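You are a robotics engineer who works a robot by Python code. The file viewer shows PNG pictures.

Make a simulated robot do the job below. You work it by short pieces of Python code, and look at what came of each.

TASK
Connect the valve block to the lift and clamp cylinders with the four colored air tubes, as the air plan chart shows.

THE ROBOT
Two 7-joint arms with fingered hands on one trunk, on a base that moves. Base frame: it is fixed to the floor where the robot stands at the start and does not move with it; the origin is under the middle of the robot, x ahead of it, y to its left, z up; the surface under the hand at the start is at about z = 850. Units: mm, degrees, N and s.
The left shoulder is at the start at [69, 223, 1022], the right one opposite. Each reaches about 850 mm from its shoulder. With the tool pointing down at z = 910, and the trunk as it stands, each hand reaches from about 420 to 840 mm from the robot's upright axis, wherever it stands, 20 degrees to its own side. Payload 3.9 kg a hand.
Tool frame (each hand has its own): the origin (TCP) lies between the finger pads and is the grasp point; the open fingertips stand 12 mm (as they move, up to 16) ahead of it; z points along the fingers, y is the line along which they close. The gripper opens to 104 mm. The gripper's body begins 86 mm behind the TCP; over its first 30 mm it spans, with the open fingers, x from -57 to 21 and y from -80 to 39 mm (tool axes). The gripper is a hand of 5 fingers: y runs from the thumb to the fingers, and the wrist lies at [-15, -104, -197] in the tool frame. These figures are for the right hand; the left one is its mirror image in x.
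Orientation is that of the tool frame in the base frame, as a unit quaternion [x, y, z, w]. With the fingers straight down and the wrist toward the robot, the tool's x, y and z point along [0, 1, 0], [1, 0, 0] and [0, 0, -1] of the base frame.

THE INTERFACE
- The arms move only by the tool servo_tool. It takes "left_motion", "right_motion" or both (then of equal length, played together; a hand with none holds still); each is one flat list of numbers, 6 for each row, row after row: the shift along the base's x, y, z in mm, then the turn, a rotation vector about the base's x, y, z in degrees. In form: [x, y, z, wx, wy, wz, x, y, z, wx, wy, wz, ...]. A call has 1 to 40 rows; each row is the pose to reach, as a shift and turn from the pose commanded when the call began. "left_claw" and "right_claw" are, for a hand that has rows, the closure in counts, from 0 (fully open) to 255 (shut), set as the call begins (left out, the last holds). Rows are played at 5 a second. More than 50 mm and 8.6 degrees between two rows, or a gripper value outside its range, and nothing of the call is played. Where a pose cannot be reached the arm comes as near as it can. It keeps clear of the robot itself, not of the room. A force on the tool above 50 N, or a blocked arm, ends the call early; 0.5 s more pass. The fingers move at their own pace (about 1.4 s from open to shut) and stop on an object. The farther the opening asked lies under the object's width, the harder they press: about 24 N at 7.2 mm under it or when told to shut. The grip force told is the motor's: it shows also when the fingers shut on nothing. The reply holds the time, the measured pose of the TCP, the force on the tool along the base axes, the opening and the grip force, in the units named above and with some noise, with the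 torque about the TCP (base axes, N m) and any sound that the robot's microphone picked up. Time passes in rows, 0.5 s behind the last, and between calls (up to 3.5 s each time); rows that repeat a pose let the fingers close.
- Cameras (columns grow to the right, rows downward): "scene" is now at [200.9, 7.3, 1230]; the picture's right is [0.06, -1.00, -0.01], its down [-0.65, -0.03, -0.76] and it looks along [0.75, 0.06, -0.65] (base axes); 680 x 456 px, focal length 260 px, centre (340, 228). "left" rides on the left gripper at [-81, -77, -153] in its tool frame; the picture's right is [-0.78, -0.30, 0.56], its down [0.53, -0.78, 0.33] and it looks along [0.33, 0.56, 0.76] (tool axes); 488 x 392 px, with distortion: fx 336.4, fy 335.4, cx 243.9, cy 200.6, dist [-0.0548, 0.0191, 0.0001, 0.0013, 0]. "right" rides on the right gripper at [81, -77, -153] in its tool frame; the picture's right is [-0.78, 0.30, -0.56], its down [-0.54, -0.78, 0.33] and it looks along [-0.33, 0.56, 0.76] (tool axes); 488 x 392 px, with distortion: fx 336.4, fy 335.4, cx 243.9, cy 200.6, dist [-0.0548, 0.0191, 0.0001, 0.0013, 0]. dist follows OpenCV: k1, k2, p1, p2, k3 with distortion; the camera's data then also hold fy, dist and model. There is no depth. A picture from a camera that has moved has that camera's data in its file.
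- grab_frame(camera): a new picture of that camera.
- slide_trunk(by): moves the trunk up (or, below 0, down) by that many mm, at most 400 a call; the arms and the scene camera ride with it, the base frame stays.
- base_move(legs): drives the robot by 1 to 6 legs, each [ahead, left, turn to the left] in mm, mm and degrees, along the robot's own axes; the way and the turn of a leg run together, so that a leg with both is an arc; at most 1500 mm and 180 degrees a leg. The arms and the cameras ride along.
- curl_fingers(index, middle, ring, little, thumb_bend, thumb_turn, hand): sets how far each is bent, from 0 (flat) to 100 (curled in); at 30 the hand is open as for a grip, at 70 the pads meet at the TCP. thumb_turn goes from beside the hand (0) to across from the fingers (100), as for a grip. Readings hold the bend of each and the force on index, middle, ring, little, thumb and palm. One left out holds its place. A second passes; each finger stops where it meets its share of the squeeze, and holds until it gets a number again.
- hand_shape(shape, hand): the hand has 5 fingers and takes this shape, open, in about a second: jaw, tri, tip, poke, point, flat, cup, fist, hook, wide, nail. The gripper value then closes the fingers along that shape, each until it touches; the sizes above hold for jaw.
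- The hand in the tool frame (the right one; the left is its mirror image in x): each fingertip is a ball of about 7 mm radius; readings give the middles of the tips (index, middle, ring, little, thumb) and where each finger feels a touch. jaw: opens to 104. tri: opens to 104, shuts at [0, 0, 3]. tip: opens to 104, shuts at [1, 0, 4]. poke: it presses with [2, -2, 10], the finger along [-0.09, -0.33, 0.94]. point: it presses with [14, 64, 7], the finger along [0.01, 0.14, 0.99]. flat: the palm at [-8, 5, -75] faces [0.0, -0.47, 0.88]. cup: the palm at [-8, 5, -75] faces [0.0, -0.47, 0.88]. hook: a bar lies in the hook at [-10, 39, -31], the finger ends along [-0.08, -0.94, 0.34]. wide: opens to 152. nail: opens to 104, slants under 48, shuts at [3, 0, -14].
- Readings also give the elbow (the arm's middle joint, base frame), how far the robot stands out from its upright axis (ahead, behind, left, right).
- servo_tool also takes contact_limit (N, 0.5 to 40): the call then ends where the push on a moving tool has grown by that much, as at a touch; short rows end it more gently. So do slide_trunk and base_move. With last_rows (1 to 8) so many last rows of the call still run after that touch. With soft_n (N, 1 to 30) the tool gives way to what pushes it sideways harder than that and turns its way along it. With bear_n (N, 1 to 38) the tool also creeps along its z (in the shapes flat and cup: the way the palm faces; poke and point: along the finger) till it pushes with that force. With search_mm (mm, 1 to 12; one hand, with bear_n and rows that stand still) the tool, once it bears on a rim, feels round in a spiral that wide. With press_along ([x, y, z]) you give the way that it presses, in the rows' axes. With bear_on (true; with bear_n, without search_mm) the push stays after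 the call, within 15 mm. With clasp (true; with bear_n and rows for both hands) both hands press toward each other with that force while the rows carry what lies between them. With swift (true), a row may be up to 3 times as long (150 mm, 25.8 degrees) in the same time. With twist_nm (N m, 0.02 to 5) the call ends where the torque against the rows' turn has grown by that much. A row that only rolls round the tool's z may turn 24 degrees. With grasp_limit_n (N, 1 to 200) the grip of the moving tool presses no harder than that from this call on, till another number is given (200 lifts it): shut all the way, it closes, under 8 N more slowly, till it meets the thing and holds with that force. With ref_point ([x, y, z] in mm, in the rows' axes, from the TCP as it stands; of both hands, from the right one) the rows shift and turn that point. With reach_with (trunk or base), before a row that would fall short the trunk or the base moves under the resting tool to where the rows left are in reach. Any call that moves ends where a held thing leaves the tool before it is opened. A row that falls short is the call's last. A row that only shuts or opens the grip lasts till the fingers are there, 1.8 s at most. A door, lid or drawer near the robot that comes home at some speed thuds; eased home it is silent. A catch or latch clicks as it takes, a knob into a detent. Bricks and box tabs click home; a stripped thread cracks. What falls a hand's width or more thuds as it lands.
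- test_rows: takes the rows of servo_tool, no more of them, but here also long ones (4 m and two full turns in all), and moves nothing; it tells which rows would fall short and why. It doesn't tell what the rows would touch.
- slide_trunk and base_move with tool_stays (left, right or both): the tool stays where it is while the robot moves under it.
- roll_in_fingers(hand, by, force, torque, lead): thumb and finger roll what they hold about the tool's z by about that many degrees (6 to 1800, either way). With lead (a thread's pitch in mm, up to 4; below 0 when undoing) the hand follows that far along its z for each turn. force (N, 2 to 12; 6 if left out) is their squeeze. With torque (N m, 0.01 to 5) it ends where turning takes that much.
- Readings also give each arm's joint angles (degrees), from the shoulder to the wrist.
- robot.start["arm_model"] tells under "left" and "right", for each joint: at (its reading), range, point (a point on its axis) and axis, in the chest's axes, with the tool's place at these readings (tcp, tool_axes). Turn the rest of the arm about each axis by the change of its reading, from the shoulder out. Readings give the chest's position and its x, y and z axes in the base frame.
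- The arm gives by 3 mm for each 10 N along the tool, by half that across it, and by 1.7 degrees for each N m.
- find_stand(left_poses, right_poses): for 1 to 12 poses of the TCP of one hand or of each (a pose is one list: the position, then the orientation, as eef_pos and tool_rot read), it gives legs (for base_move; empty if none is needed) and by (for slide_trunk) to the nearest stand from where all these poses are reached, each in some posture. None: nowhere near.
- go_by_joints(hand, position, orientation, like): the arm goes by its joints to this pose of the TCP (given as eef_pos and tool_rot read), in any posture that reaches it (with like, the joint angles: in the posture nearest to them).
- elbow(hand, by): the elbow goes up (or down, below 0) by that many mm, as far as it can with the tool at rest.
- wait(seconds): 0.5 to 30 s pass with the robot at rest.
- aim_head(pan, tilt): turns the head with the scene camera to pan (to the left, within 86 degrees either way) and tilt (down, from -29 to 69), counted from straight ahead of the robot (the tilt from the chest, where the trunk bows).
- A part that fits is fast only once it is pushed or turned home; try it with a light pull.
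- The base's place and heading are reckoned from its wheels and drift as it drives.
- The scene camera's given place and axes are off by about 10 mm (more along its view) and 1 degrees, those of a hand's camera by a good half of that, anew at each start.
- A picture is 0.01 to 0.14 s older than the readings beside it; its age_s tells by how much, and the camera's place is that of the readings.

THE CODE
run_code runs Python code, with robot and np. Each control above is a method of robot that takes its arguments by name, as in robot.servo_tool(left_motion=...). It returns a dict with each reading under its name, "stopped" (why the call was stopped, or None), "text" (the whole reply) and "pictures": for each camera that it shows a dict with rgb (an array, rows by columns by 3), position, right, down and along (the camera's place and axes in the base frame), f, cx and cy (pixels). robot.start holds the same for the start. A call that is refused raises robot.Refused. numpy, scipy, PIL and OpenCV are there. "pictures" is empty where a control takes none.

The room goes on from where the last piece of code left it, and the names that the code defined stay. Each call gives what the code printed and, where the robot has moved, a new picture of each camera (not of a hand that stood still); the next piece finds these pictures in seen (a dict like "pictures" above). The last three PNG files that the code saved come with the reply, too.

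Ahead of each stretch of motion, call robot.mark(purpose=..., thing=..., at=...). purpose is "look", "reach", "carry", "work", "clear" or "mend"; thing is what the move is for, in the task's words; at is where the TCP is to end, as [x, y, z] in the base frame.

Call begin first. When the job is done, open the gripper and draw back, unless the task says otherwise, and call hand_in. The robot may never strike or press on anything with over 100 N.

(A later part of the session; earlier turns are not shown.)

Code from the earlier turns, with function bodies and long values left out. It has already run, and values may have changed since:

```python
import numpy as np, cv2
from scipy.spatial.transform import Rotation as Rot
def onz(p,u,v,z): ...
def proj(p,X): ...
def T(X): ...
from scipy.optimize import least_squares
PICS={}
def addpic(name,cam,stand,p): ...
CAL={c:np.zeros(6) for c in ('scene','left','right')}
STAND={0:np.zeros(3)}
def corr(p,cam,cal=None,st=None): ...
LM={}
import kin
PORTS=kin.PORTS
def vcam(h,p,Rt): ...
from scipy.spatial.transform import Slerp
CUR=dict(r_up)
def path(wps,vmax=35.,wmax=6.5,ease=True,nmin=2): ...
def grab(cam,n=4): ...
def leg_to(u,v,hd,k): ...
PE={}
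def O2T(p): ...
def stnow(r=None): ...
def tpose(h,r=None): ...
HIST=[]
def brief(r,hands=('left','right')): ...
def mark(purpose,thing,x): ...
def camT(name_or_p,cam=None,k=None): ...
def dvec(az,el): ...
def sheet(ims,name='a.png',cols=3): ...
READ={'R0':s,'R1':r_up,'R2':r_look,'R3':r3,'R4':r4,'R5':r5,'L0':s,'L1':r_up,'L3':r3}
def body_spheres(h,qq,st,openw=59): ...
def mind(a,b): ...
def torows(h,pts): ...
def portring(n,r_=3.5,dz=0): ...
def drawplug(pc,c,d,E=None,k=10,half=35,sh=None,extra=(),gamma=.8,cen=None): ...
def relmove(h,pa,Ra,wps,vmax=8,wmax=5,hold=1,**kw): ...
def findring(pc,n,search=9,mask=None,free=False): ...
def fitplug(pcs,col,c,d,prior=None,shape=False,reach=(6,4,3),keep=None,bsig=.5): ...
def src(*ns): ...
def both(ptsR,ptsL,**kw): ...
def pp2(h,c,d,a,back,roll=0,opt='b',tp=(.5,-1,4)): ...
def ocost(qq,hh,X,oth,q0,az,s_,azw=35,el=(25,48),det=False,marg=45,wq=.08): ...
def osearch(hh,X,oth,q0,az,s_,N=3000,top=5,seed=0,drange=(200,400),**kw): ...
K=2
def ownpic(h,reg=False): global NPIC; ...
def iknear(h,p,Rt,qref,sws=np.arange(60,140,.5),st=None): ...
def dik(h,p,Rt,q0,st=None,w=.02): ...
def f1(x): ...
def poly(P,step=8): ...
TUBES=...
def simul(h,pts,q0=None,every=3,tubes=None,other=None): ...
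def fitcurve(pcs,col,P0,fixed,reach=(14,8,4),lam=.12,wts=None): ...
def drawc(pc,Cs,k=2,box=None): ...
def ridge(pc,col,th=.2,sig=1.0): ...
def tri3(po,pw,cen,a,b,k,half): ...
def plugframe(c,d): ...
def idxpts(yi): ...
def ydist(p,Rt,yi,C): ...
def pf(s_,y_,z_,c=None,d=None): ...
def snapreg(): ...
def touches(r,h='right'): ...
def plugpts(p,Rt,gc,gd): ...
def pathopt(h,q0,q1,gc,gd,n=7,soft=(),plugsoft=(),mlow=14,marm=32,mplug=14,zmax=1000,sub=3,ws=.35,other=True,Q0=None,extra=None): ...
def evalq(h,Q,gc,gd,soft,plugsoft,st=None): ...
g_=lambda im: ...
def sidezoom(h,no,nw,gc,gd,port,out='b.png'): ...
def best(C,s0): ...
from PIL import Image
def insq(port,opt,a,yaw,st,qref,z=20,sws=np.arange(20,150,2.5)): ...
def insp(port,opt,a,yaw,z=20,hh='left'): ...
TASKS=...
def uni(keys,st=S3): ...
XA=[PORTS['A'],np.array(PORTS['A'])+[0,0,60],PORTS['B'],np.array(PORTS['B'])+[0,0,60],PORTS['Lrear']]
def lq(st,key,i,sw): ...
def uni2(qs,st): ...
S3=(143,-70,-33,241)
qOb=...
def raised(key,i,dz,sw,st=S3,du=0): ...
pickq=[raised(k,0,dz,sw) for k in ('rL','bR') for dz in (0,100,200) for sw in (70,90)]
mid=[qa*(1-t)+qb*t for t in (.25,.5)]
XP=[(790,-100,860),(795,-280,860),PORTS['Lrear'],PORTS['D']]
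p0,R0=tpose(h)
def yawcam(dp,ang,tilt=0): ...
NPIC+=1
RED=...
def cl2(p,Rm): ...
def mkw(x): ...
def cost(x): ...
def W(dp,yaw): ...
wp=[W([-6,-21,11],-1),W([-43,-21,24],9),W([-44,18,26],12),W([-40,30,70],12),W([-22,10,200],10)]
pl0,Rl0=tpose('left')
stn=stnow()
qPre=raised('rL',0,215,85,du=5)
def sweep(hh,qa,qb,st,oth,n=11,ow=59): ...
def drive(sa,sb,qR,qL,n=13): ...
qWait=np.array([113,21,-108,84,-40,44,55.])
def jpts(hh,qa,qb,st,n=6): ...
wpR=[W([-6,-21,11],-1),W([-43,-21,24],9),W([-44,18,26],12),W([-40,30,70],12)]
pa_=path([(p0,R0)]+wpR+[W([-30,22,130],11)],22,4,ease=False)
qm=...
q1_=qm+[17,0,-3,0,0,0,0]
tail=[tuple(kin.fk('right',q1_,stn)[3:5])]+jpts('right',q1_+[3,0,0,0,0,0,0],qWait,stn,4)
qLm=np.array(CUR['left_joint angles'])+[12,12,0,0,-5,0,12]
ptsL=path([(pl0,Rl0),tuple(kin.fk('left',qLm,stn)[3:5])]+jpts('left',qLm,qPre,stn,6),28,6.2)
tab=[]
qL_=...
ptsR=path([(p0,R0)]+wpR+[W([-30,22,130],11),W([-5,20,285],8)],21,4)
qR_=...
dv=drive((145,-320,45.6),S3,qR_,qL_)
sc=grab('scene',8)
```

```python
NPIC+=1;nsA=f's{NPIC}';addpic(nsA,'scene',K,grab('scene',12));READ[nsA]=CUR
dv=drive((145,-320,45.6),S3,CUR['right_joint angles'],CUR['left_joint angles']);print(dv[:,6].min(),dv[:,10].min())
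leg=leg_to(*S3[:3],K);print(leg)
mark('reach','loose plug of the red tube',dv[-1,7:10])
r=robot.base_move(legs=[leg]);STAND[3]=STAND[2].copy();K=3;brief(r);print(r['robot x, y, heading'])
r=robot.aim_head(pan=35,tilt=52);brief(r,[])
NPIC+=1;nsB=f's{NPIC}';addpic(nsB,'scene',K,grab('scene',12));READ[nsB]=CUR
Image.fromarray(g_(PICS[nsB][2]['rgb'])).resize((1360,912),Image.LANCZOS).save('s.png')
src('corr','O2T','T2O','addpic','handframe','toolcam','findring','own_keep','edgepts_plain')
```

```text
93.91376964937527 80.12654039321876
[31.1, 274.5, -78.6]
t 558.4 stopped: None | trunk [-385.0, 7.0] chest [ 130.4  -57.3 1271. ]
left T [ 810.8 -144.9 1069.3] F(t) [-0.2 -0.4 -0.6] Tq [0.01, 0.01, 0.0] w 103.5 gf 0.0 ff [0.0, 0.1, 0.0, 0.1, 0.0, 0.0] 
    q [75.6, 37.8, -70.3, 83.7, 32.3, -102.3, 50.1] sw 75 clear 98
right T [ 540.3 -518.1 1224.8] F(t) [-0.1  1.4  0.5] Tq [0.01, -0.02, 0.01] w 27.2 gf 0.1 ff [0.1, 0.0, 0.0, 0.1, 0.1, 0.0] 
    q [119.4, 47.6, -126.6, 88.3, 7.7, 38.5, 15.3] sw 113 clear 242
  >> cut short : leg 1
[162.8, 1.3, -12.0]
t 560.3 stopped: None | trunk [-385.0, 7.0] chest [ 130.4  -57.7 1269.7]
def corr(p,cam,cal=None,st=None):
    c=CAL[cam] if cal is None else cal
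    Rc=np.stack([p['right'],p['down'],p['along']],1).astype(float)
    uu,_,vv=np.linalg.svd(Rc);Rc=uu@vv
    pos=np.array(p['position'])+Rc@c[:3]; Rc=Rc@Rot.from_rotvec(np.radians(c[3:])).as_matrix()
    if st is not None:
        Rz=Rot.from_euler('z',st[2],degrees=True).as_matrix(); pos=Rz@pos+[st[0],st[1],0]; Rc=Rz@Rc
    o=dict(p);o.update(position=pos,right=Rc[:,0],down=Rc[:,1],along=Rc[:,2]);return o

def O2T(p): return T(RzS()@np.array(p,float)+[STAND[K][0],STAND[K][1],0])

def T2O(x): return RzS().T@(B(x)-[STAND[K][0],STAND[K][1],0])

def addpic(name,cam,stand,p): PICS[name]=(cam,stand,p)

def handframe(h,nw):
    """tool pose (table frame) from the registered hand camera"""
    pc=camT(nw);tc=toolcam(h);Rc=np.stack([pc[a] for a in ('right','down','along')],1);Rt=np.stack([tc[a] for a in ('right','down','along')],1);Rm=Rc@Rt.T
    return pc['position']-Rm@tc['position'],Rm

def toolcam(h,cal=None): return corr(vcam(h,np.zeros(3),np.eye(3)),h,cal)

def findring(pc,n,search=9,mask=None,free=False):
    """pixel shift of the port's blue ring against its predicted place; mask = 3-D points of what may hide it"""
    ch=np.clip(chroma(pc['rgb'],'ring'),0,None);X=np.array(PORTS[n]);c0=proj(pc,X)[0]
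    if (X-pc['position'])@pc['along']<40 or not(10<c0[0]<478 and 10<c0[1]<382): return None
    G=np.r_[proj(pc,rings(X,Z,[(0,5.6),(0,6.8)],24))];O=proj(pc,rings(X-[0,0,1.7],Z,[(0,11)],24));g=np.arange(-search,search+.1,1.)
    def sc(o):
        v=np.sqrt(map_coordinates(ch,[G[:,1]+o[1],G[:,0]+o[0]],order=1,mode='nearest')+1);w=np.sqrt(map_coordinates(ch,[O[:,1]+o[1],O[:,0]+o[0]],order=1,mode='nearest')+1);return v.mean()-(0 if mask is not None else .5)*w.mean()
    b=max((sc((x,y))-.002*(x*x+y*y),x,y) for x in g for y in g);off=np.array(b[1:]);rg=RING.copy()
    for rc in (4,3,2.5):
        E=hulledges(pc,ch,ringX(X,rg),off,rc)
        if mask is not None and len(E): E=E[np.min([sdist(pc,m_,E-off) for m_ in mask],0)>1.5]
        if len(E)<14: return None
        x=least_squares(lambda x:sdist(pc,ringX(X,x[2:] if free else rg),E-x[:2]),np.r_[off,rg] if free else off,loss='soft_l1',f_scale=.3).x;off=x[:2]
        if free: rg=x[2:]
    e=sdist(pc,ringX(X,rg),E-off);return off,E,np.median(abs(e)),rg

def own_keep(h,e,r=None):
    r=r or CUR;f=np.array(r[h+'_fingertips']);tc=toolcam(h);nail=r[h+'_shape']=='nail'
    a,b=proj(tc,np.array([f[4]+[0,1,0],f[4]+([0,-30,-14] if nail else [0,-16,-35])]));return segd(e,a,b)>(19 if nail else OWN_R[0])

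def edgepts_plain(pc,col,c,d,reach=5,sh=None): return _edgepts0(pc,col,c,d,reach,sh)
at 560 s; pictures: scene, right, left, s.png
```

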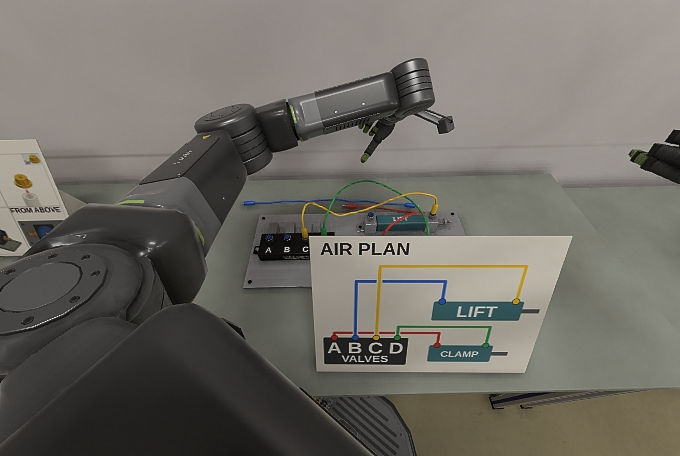

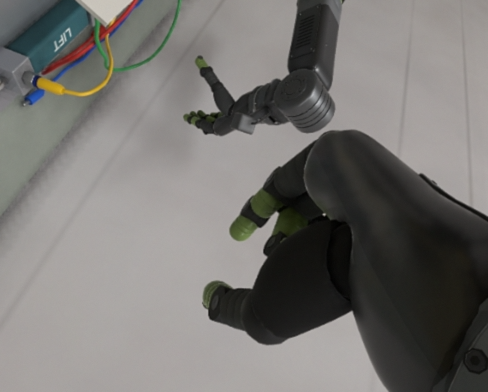

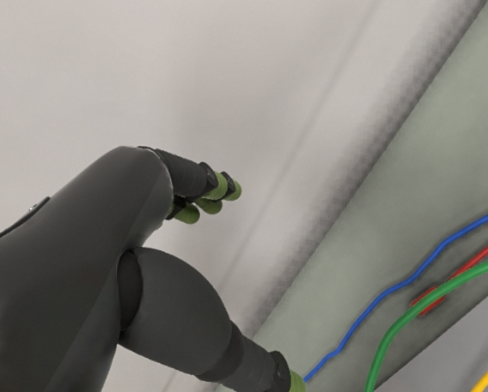

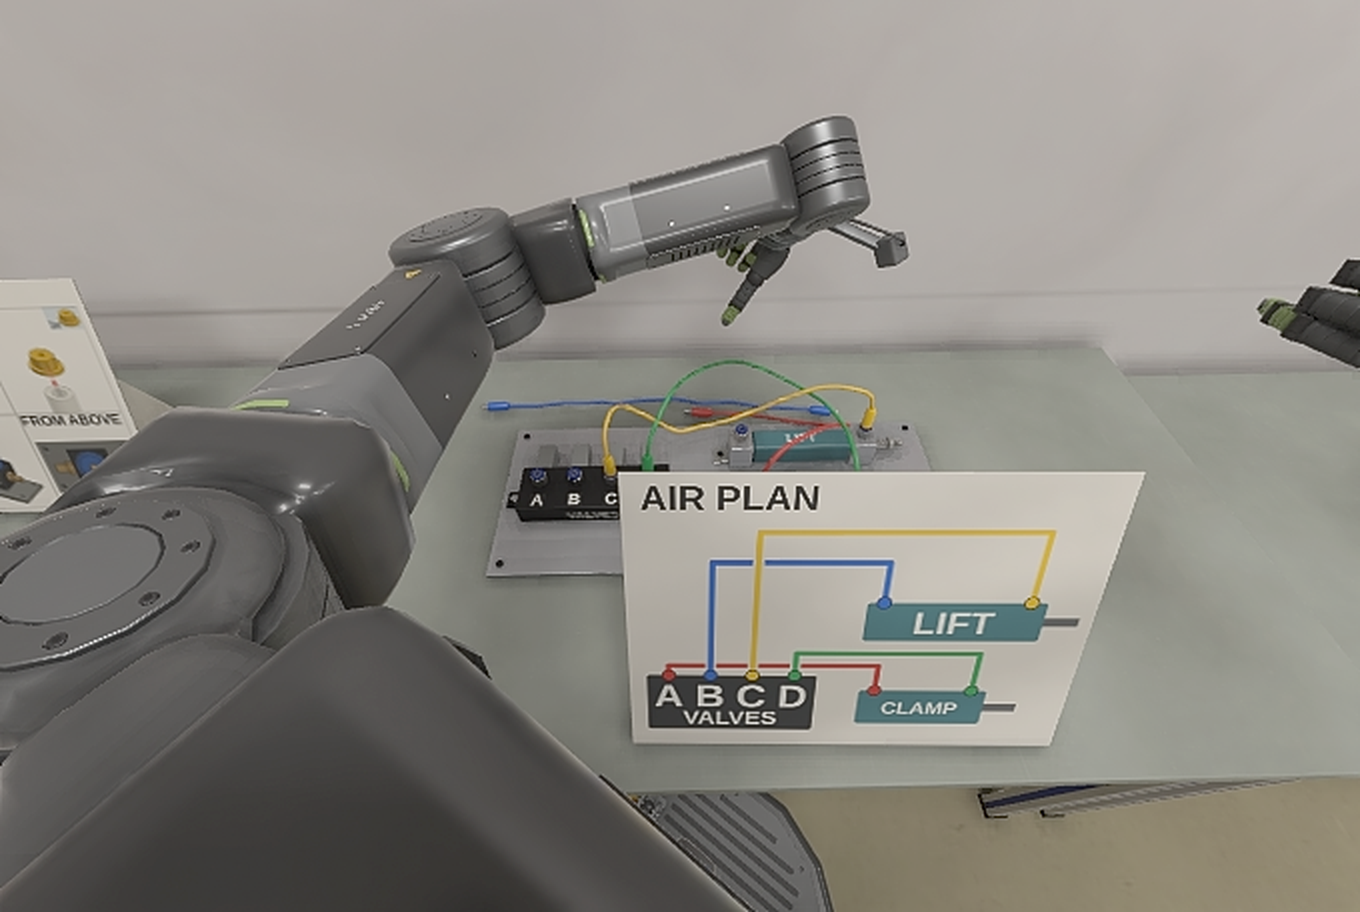

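```python
print([l for l in HIST[-2]['text'].splitlines() if 'short' in l or 'heard' in l or 'stopped' in l or 'bump' in l],HIST[-2]['text'][:200])
x,y,a=CUR['robot x, y, heading'];print(O2T([x,y,0]),a+STAND[K][2]-24)
pB=camT(nsB);print(pB['position'])
for n in ('A','B','Lrear'):
    o=findring(pB,n,search=6);print(n,None if o is None else (o[0],len(o[1]),o[2]))
print(LM.keys())
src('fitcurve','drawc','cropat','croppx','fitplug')
box=(230,170,470,300)
sheet([drawc(pB,[(portring(n,7),(255,255,0)) for n in PORTS]+[(TUBES['g'],(255,255,255)),(TUBES['y'],(255,0,255)),(RED,(0,255,255))],8,box)],'a.png',cols=1)
```

```text
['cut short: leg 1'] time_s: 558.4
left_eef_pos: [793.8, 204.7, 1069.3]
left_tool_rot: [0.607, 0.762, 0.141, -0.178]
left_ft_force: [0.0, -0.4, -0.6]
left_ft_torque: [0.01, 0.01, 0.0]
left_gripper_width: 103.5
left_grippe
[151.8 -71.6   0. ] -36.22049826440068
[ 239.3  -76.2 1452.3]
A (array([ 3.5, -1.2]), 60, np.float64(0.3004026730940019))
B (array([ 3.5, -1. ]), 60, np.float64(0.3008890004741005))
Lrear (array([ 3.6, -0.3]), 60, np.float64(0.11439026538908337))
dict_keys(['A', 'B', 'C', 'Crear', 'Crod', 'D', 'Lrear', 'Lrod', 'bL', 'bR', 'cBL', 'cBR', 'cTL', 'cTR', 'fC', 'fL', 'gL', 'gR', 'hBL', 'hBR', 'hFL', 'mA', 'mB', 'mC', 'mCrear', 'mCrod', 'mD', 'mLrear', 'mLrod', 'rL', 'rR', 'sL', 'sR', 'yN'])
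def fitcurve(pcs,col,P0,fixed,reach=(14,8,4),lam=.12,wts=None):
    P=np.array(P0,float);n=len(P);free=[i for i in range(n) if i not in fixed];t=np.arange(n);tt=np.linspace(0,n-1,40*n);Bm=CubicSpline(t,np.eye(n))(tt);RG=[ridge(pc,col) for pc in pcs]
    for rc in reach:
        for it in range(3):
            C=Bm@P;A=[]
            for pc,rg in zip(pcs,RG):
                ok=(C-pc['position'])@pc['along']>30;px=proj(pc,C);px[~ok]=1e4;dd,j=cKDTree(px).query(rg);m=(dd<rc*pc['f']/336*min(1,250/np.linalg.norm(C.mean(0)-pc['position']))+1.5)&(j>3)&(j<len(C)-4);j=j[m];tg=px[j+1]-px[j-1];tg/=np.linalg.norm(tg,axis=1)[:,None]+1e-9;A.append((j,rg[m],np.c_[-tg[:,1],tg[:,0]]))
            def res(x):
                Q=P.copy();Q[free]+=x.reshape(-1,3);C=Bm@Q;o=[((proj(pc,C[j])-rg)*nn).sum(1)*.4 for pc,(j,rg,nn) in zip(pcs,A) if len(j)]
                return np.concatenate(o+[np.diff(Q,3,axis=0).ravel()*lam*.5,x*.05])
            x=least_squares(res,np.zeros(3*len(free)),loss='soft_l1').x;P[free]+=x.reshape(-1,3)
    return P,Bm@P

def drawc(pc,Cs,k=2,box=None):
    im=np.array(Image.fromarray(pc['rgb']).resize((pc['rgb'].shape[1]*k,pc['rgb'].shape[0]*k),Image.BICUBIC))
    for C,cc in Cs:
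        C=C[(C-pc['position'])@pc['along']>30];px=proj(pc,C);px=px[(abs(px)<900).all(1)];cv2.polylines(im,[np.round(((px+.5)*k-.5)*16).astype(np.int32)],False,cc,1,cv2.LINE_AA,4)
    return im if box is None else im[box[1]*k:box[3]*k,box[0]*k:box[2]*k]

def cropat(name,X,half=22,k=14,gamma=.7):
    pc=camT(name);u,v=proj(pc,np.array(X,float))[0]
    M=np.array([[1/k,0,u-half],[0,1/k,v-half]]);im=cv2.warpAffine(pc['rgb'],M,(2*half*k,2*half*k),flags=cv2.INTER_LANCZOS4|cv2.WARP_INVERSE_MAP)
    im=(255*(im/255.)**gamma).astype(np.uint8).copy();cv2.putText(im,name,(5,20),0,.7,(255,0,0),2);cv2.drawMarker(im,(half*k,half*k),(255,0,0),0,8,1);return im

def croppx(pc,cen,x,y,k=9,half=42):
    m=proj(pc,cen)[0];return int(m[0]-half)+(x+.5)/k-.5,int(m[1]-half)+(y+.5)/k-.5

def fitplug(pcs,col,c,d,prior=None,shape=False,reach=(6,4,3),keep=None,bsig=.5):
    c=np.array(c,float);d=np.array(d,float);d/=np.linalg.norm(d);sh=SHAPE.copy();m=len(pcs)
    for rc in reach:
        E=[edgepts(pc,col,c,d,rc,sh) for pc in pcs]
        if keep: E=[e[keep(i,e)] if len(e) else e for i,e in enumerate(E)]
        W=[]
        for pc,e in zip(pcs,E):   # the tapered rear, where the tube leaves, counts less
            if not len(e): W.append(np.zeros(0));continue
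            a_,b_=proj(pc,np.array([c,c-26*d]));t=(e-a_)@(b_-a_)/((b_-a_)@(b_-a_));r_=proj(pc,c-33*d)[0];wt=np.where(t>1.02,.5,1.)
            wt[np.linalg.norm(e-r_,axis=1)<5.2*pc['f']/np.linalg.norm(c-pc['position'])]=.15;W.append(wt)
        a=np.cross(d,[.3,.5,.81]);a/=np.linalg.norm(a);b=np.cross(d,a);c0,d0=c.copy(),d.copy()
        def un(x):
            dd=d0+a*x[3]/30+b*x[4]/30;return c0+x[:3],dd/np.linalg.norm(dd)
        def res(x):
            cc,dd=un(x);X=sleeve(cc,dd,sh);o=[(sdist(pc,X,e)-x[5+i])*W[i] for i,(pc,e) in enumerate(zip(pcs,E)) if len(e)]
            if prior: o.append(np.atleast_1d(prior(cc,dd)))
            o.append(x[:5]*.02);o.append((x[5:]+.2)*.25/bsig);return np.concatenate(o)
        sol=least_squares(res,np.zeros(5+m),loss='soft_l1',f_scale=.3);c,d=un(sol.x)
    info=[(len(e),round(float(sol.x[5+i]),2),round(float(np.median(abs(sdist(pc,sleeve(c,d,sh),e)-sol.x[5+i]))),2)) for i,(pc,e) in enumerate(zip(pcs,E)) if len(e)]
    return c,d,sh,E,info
at 560 s; pictures: a.png
```

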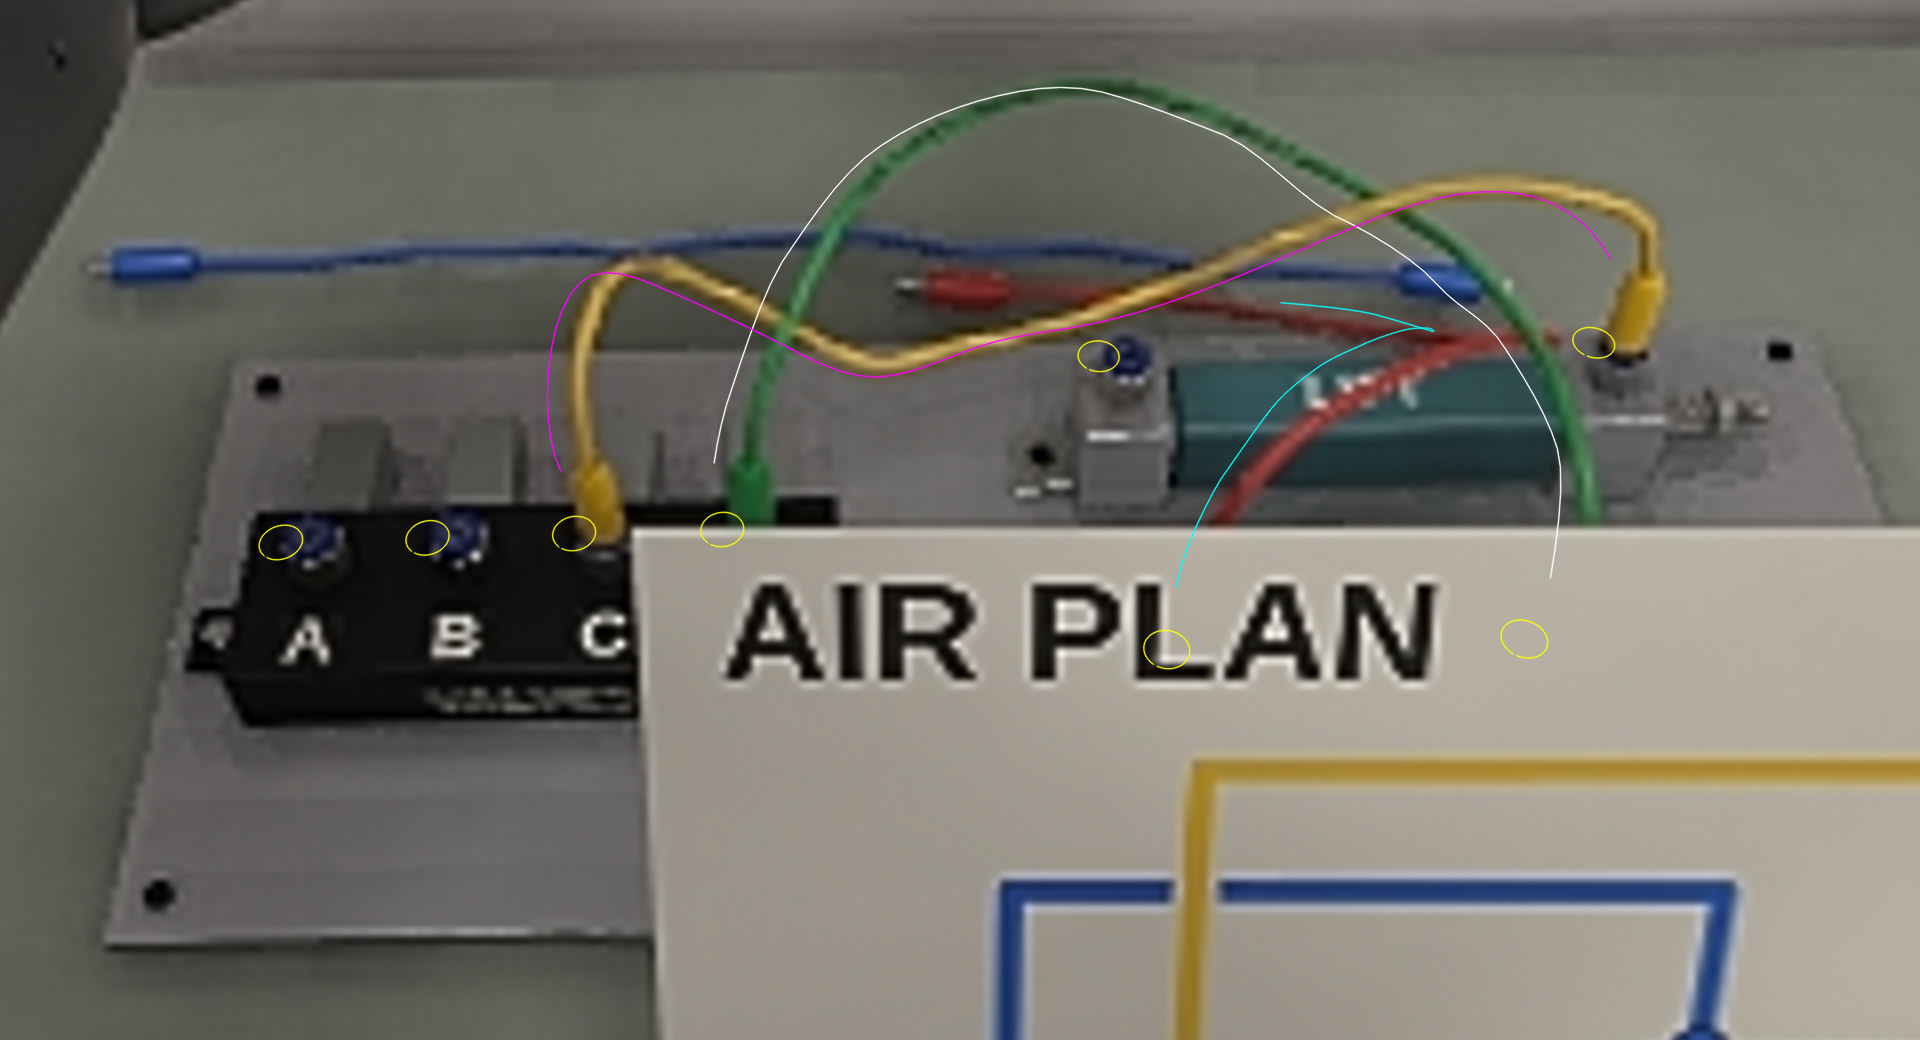

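```python
def blob(pc,uv,r=3.2):
    g=pc['rgb'].astype(float).mean(2);u,v=uv
    for it in range(3):
        yy,xx=np.mgrid[int(v)-5:int(v)+7,int(u)-5:int(u)+7];p_=g[yy,xx];m=np.hypot(xx-u,yy-v)<r;bg=np.median(p_[(np.hypot(xx-u,yy-v)>=r-.7)&(np.hypot(xx-u,yy-v)<r+.7)]);w=np.clip(bg*.85-p_,0,None)*m;u,v=(w*xx).sum()/w.sum(),(w*yy).sum()/w.sum()
    return np.array([u,v])
f={n:proj(pB,np.array(PORTS[n]))[0]+findring(pB,n,search=6)[0] for n in ('A','B','Lrear')}
for n,uv in (('hBL',(268,386)),('hBR',(1779,351)),('hFL',(158,894))): f[n]=blob(pB,(np.array(uv)+.5)/8-.5+box[:2])
f['cTL']=(np.array([632,530])+.5)/8-.5+box[:2];f['cTR']=(np.array([1145.5,472])+.5)/2-.5;f['cBL']=(np.array([634,741])+.5)/2-.5;f['cBR']=(np.array([1050,745])+.5)/2-.5
X=np.array([LM[n] for n in f]);px=np.array(list(f.values()));Wt=np.array([.3]*6+[1.]*4)[:,None];p=PICS[nsB][2]
res=lambda e:np.r_[((proj(corr(p,'scene',CAL['scene']+e[3:],e[:3]),X)-px)/Wt).ravel(),e[3:]/[1.5,1.5,1.5,.12,.12,.12]]
e=least_squares(res,np.r_[STAND[3],np.zeros(6)],loss='soft_l1').x;print(e.round(2).tolist(),{n:np.round(x,1).tolist() for n,x in zip(f,res(e)[:-6].reshape(-1,2)*Wt)})
STAND[3]=e[:3].copy();PE[nsB]=e[3:];pB=camT(nsB)
x,y,a=CUR['robot x, y, heading'];print(O2T([x,y,0]),a+STAND[K][2]-24)
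pA=camT(nsA);fA={'Lrear':proj(pA,np.array(PORTS['Lrear']))[0]+findring(pA,'Lrear',search=5)[0]}
for n in ('hBL','hBR'): fA[n]=blob(pA,proj(pA,T(LM[n]))[0])
print({n:(fA[n]-proj(pA,T(LM[n]))[0]).round(1).tolist() for n in fA})
X=np.array([LM[n] for n in fA]);px=np.array(list(fA.values()));p=PICS[nsA][2]
PE[nsA]=least_squares(lambda e:np.r_[((proj(corr(p,'scene',CAL['scene']+e,STAND[2]),X)-px)/.3).ravel(),e/[2,2,2,.2,.2,.2]],np.zeros(6)).x;pA=camT(nsA);print(PE[nsA].round(2).tolist())
nr=ownpic('right');nl=ownpic('left');pr_,pl_=camT(nr),camT(nl)
PG,CG=fitcurve([pA,pB,pr_,pl_],'g',[[645.6,-21.3,940],[651,-28,969],[682,-46,997],[721,-72,1002],[750,-110,998],[766,-151,985],[766,-191,966],[748,-232,943],[712,-258,948],[665,-266,970],[615,-270,980],[591,-270,950]],[0,11],reach=(24,14,8,4),lam=.25)
PY,CY=fitcurve([pA,pB,pr_,pl_],'y',TUBES['y'][np.linspace(0,len(TUBES['y'])-1,15).astype(int)],[0],reach=(14,8,4),lam=.2)
PR,CRr=fitcurve([pA,pB,pr_],'r',[[590,-160,950],[598,-167,978],[628,-190,978],[665,-220,955],[703,-248,925],[735,-270,890],[765,-277,864],[783,-245,853],[791,-200,852],[795,-155,853],[795,-116,856]],[0],reach=(24,14,8,4),lam=.12)
print(PG.round().tolist(),PY.round().tolist(),PR.round().tolist(),sep='\n')
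Cs=[(CG,(255,255,255)),(CY,(255,0,255)),(CRr,(0,255,255))]
sheet([drawc(pA,Cs,5,(160,165,360,245)),drawc(pB,Cs,5,(250,170,450,250)),drawc(pr_,Cs,5,(0,0,200,120)),drawc(pl_,Cs,3,(288,192,488,392))],'a.png',cols=2)
```

```text
[2.39, 0.54, 0.15, 0.0, 0.48, 0.64, -0.03, -0.0, 0.0] {'A': [0.2, 0.4], 'B': [0.2, 0.3], 'Lrear': [0.1, 0.0], 'hBL': [-0.1, -0.2], 'hBR': [0.0, -0.1], 'hFL': [-0.2, -0.2], 'cTL': [0.2, -0.3], 'cTR': [-0.6, -0.5], 'cBL': [-0.7, 0.7], 'cBR': [-0.8, 0.2]}
[151.7 -65.2   0. ] -35.8503214395507
{'Lrear': [0.4, -0.0], 'hBL': [0.6, 0.1], 'hBR': [0.5, 0.0]}
[-0.27, 0.05, 0.01, 0.01, -0.08, 0.0]
[[646.0, -21.0, 940.0], [676.0, -37.0, 981.0], [711.0, -63.0, 998.0], [740.0, -97.0, 998.0], [761.0, -134.0, 990.0], [764.0, -171.0, 976.0], [757.0, -203.0, 963.0], [733.0, -230.0, 963.0], [697.0, -250.0, 972.0], [658.0, -263.0, 976.0], [622.0, -266.0, 980.0], [591.0, -270.0, 950.0]]
[[645.0, 27.0, 940.0], [659.0, 28.0, 973.0], [678.0, 19.0, 986.0], [693.0, 4.0, 978.0], [701.0, -17.0, 956.0], [705.0, -41.0, 932.0], [708.0, -66.0, 916.0], [717.0, -92.0, 915.0], [722.0, -121.0, 917.0], [733.0, -148.0, 916.0], [737.0, -175.0, 926.0], [735.0, -201.0, 948.0], [731.0, -231.0, 966.0], [727.0, -264.0, 976.0], [716.0, -300.0, 976.0]]
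[[590.0, -160.0, 950.0], [600.0, -175.0, 999.0], [634.0, -215.0, 996.0], [684.0, -252.0, 951.0], [722.0, -280.0, 905.0], [742.0, -292.0, 890.0], [751.0, -288.0, 914.0], [751.0, -282.0, 914.0], [748.0, -267.0, 890.0], [764.0, -234.0, 869.0], [798.0, -179.0, 854.0]]
at 560 s; pictures: a.png
```

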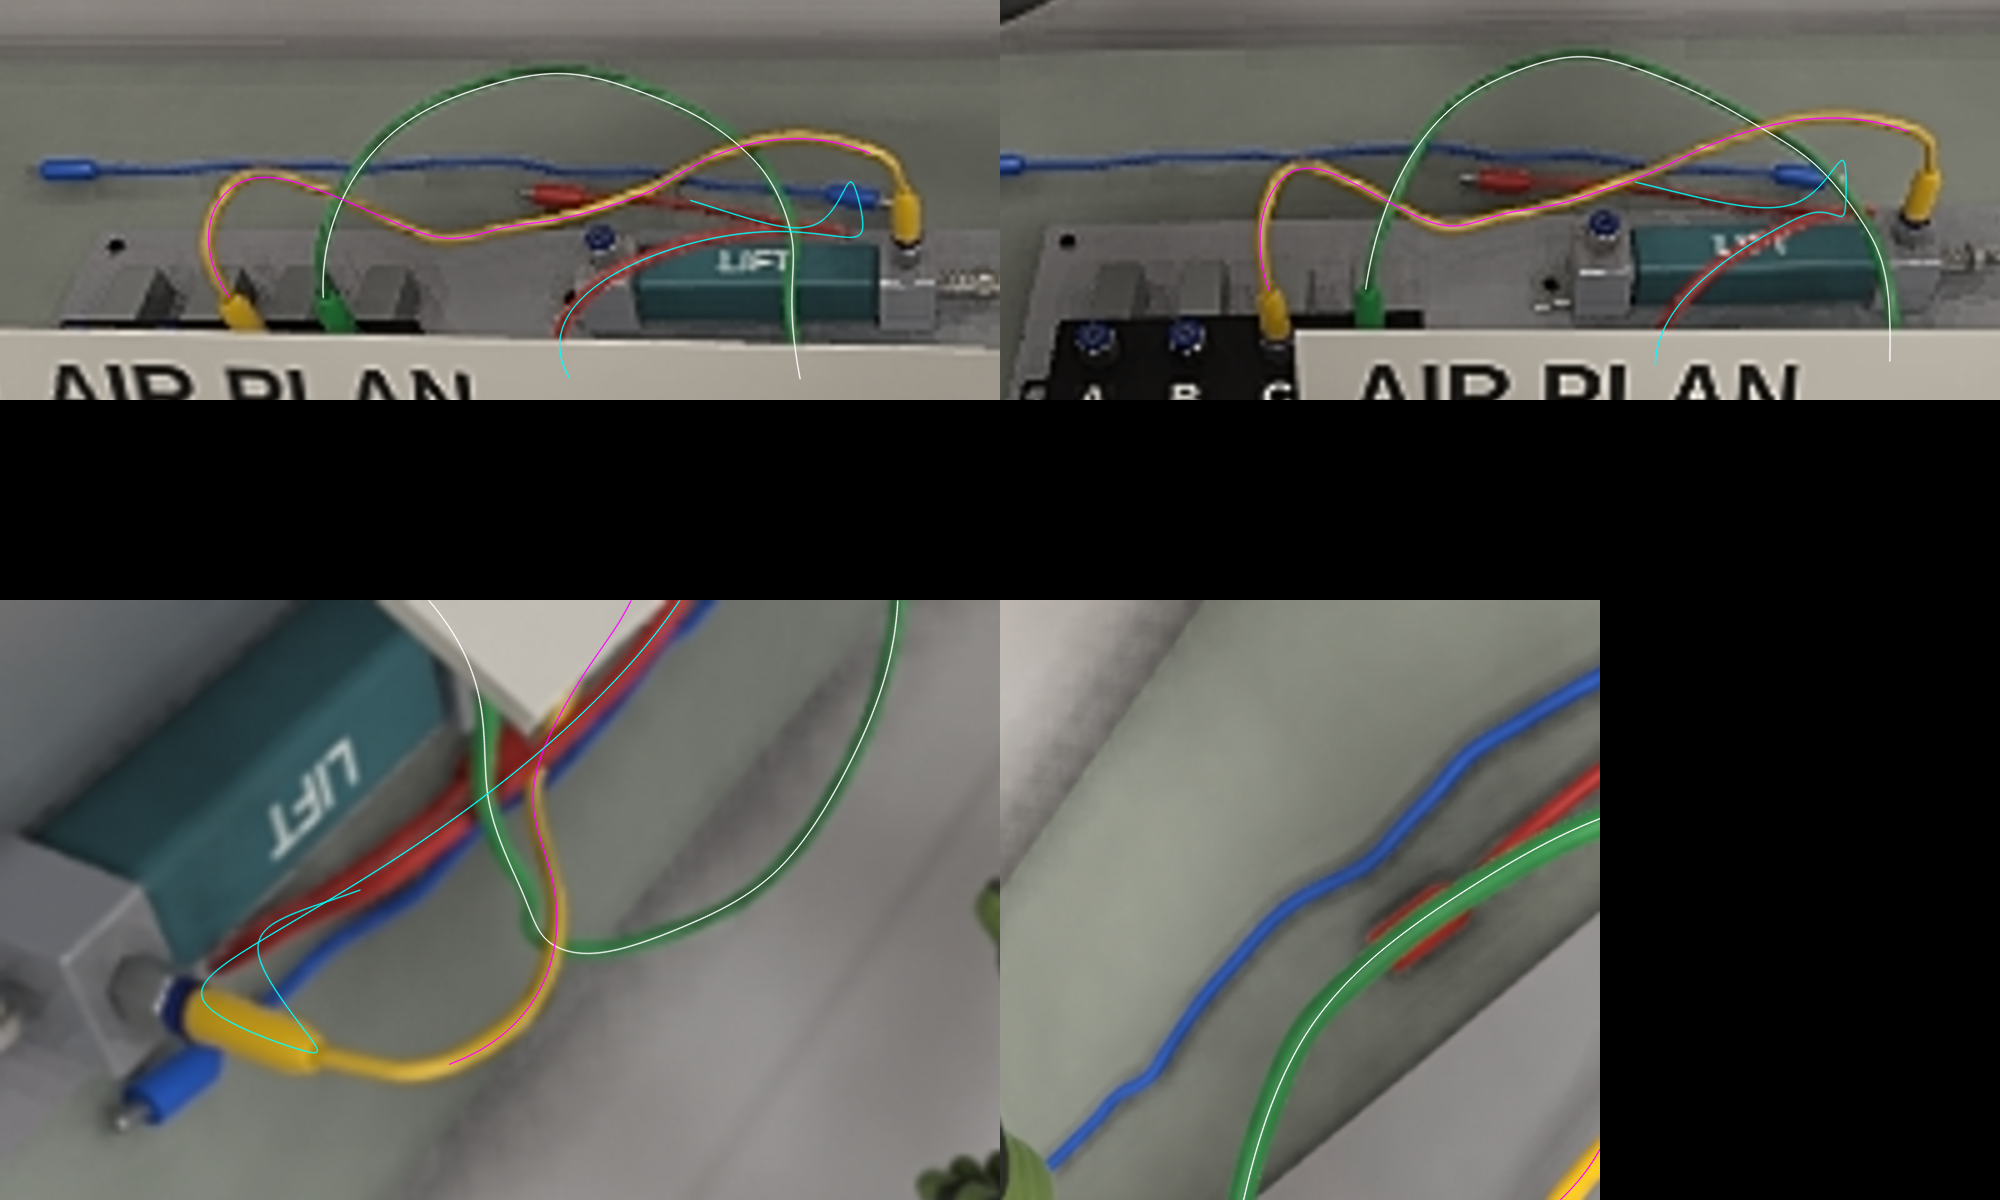

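```python
TUBES['g']=CG[::8];TUBES['y']=np.r_[CY[::8],poly([CY[-1],[712,-316,962],[712,-318,950]])]
TUBES['r']=poly([[590,-160,950],[600,-172,985],[634,-205,985],[680,-245,945],[722,-272,905],[750,-285,872],[772,-265,861],[783,-230,855],[795,-180,852],[799,-120,855]])
h='left'
flat=lambda c,d:[((c-13*d)[2]-856.2)/.1,(d[2]+.02)/.02]
cR,dR,sh,E,inf=fitplug([pA,pB],'r',[799,-83,856.2],dvec(85,0),prior=flat,reach=(5,3,3));print('red',cR,np.degrees(np.arctan2(dR[1],dR[0])),inf)
cbL,dbL,sh,E1,inf=fitplug([pA,pB],'b',[812,243,856.2],dvec(92,0),prior=flat,reach=(5,3,3));print('bL',cbL,np.degrees(np.arctan2(dbL[1],dbL[0])),inf)
cbR,dbR,sh,E2,inf=fitplug([pA],'b',[796,-299,856.2],dvec(-95,0),prior=flat,reach=(5,3,3));print('bR',cbR,np.degrees(np.arctan2(dbR[1],dbR[0])),inf)
def ontab(pc,col,z=852.2):
    rg=ridge(pc,col);return np.array([onz(pc,u,v,z) for u,v in rg])
for nm,pc in (('A',pA),('B',pB),('L',pl_)):
    X=ontab(pc,'b');X=X[(X[:,0]>780)&(X[:,0]<860)]
    print(nm,[(v_,round(float(np.median(X[abs(X[:,1]-v_)<5,0])),1)) for v_ in range(-160,-40,10) if (abs(X[:,1]-v_)<5).any()])
X=ontab(pl_,'r',856.2);print(X[::6].round().tolist())
sheet([drawplug(pc,cR,dR,e,k=12,half=25) for pc,e in zip((pA,pB),E)]+[drawplug(pl_,cR,dR,None,k=8,half=37)],'a.png')
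```

```text
red [800.6 -82.6 855.9] 84.13005749505048 [(29, 0.16, 0.04), (49, 0.04, 0.06)]
bL [816.8 240.6 855.9] 90.7400753277394 [(68, -0.11, 0.13), (68, -0.17, 0.12)]
bR [ 798.2 -296.7  855.9] -97.03026647184012 [(58, -0.12, 0.04)]
A [(-80, 827.1), (-70, 827.0), (-60, 831.5)]
B [(-140, 821.0), (-130, 821.1), (-70, 826.6)]
L [(-160, 819.7), (-150, 822.5), (-140, 823.2), (-130, 822.6), (-120, 822.0), (-110, 822.1), (-100, 821.4), (-90, 822.8), (-80, 825.6), (-70, 828.5), (-60, 830.4), (-50, 830.8)]
[[796.0, -170.0, 856.0], [793.0, -167.0, 856.0], [795.0, -159.0, 856.0], [795.0, -152.0, 856.0], [795.0, -147.0, 856.0], [796.0, -141.0, 856.0], [797.0, -135.0, 856.0], [797.0, -130.0, 856.0], [801.0, -109.0, 856.0], [802.0, -106.0, 856.0], [802.0, -99.0, 856.0], [803.0, -93.0, 856.0], [803.0, -89.0, 856.0], [803.0, -86.0, 856.0], [804.0, -81.0, 856.0], [790.0, -99.0, 856.0], [791.0, -94.0, 856.0], [791.0, -85.0, 856.0], [791.0, -81.0, 856.0], [726.0, -90.0, 856.0], [724.0, -84.0, 856.0], [723.0, -77.0, 856.0], [720.0, -78.0, 856.0]]
at 560 s; pictures: a.png
```

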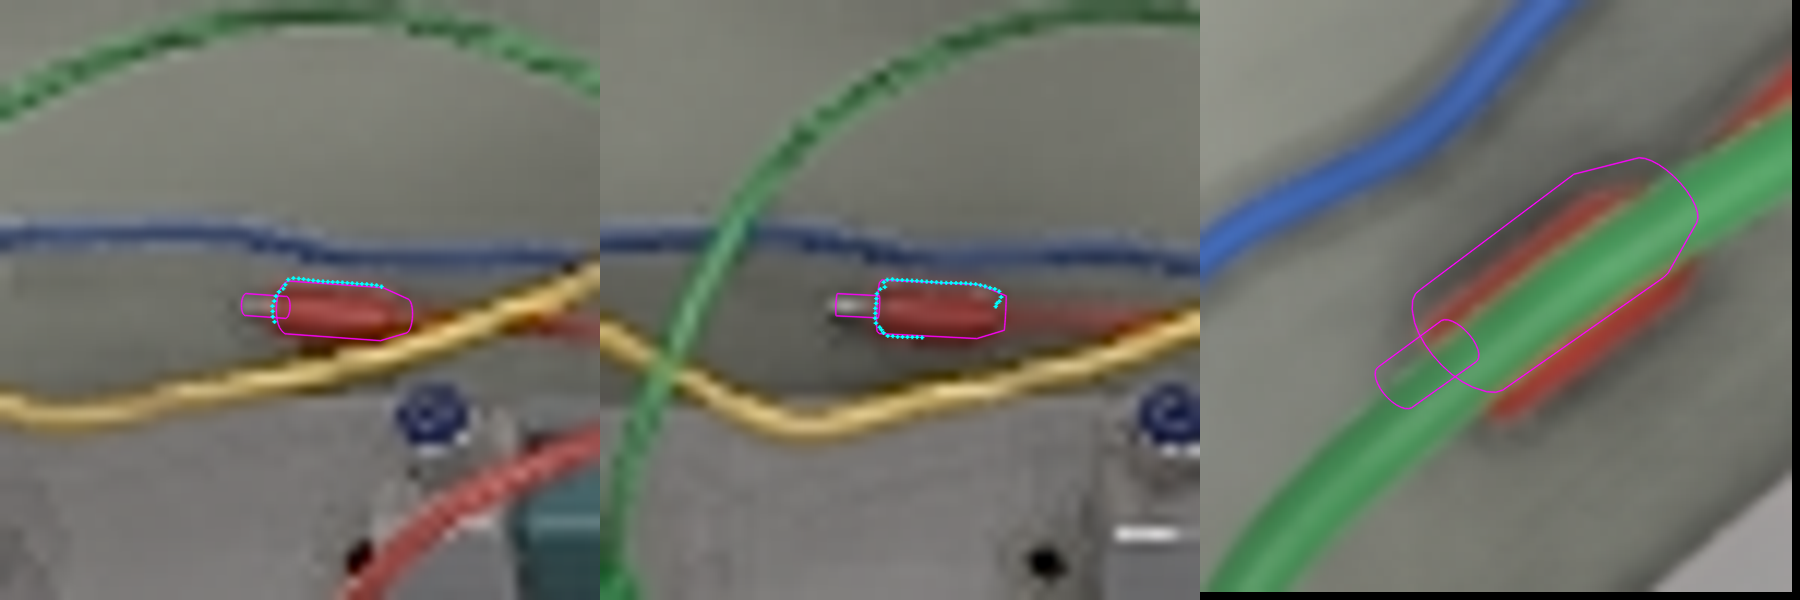

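```python
stn=stnow();S3=stn
def lq2(p,Rm,sw): return kin.ik('left',p,Rm,stn,[sw])[0][0,0]
pk,Rk=pp2('left',cR,dR,22,20,opt='b')
p_,R_=tpose('left')
pts=path([(p_,R_),(pk+[6,0,120],Rk),(pk+[2,0,40],Rk),(pk,Rk)],25,4);o=simul('left',pts,every=2,tubes=[TUBES['y']]);qk=o[-1,3:10]
qA=lq2(*insp('A','b',18,275),50);qB=lq2(*insp('B','a',28,0),50);print(qA,qB)
qOb=min(osearch('right',XA[:4],uni2([qA,qB],stn),qOb,255,stn,N=1,top=0,azw=20,el=(28,42),marg=45,wq=.1),key=lambda x:x[0])[1]
pO,RO=kin.fk('right',qOb,stn)[3:5]
L=uni2([qk,o[3,3:10],lq2(*TASKS['bR'][0],75)],stn)
for dp,yw in (([-60,-330,80],-35),([-80,-350,110],-40),([-100,-330,130],-35),([-70,-400,100],-40)):
    Rw=Rot.from_euler('z',yw,degrees=True).as_matrix()@RO;pw=pO+dp;qq,sw=iknear('right',pw,Rw,qOb,st=stn);s_=body_spheres('right',qq,stn,25)
    print(dp,yw,qq,sw,'big',(kin.dbig(s_[0])-s_[1]).min().round(),'left',mind(s_,L).round(),proj(vcam('right',pw,Rw),np.array([PORTS['Lrear'],PORTS['A'],cR])).round().tolist())
```

```text
x y z | q1..q7 | sw arm big low soft other
[[ 808.9 -130.  1060.    74.6   38.3  -70.3   83.7   32.1 -101.5   51.    74.6  103.3   92.7  176.   140.1  225. ]
 [ 807.3 -111.8 1021.4   70.    41.3  -70.2   85.8   31.2  -98.5   55.5   75.5  105.9   93.1  139.9  120.9  250.2]
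 [ 805.3 -103.6  976.3   65.3   42.   -70.7   85.1   29.6  -94.5   60.4   76.4  103.6   93.9   99.3   86.2  273.9]
 [ 803.  -103.6  930.2   61.5   40.7  -72.3   82.1   27.1  -90.1   63.2   77.5   94.9   96.2   59.3   46.   286.1]
 [ 800.7 -103.6  884.1   58.    38.7  -73.9   77.8   24.5  -85.4   65.7   78.5   84.6   98.5   26.     6.9  301.9]
 [ 799.5 -103.6  859.8   56.2   37.4  -74.7   75.    23.2  -82.7   67.    79.    78.4   99.8   14.4   -4.9  312.2]
 [ 799.5 -103.6  859.8   56.2   37.4  -74.7   75.    23.2  -82.7   67.    79.    78.4   99.8   14.4   -4.9  312.2]]
rows 11 min [ 78.4  92.7  14.4  -4.9 225. ] limit margin [ 95.4  60.4  72.3  58.1 131.9  13.5 105. ]
[-33.2  15.5  45.8 102.8 106.5 -49.5  -1.6] [ -39.7   15.9   28.9  128.7   58.2  -31.9 -103. ]
 q [86.1, -15.9, -99.4, 75.6, -51.0, 17.3, 32.7] tcp [ 637.4   63.9 1108.6] cam [ 557.  -106.9 1091.6] 
    px [[82, 46], [132, 100], [28, 28], [87, 94]] dist 307 el 37 az -111 clear 35 52 69 cost 103
[-60, -330, 80] -35 [ 122.9   23.6 -126.7  115.9  -29.8  -11.3   40.5] 126.5 big 55.0 left 85.0 [[97.0, 53.0], [256.0, -33.0], [105.0, 61.0]]
[-80, -350, 110] -40 [ 132.4   25.1 -131.   120.9  -23.5  -14.    41.8] 131.5 big 79.0 left 113.0 [[104.0, 34.0], [257.0, -59.0], [115.0, 41.0]]
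[-100, -330, 130] -35 [ 134.    28.5 -127.9  123.3  -26.6   -8.8   43.6] 128.5 big 96.0 left 123.0 [[69.0, 50.0], [223.0, -30.0], [83.0, 58.0]]
[-70, -400, 100] -40 [ 125.6   32.6 -128.4  115.4  -33.1   -5.6   42.8] 123.5 big 73.0 left 141.0 [[143.0, 21.0], [284.0, -65.0], [145.0, 31.0]]
at 560 s; pictures: none, as the robot has not moved
```

```python
mark('reach','loose plug of the red tube',pk)
r=robot.hand_shape(shape='tip',hand='left');brief(r,['left'])
p_,R_=tpose('left')
r=relmove('left',p_,R_,[(pk+[12,0,130],Rk),(pk+[2,0,52],Rk)],vmax=25,wmax=4,hold=1,claw=185);print(r['left_fingertips'],r['left_bend'])
nl=ownpic('left');nr=ownpic('right');pl_=camT(nl);print(CUR['right_fingertips'])
a_=np.array(Image.fromarray(g_(PICS[nl][2]['rgb'])).resize((976,784),Image.BICUBIC));b_=np.array(Image.fromarray(g_(PICS[nr][2]['rgb'][:,::-1])).resize((976,784),Image.BICUBIC))
sheet([a_,b_],'a.png',cols=2)
```

```text
t 561.2 stopped: None | trunk [-385.0, 7.0] chest [ 130.1  -51.4 1269.7]
left T [ 809.1 -135.  1069.1] F(t) [ 0.4 -0.1 -0.2] Tq [0.01, -0.06, 0.01] w 98.6 gf 0.1 ff [0.1, 0.1, 0.0, 0.0, 0.1, 0.0] 
    q [75.6, 37.8, -70.3, 83.8, 32.3, -102.4, 50.2] sw 75 clear 103
t 564.0 stopped: None | trunk [-385.0, 7.0] chest [ 129.8  -50.7 1269.5]
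left T [ 802.3 -103.   911.1] F(t) [0.4 0.2 0.1] Tq [-0.02, 0.01, -0.01] w 29.1 gf 0.1 ff [0.0, 0.0, 0.1, 0.0, 0.1, 0.0] 
    q [59.9, 40.3, -72.8, 81.5, 25.9, -88.8, 63.9] sw 78 clear 92
  >> left joints allow a turn about the tool's z of : [120.0, -80.0]
[[0.1, 21.0, 4.5], [9.0, -4.0, -46.9], [25.0, -7.0, -55.3], [36.1, -7.4, -61.0], [0.3, -22.2, 2.8]] [59.0, 93.0, 95.0, 96.0, 59.0, 100.0]
[[0.5, 22.2, 4.5], [-9.0, -3.7, -47.1], [-25.3, -7.5, -55.0], [-36.2, -8.1, -62.0], [-0.2, -22.4, 2.1]]
at 564 s; pictures: scene, left, a.png
```

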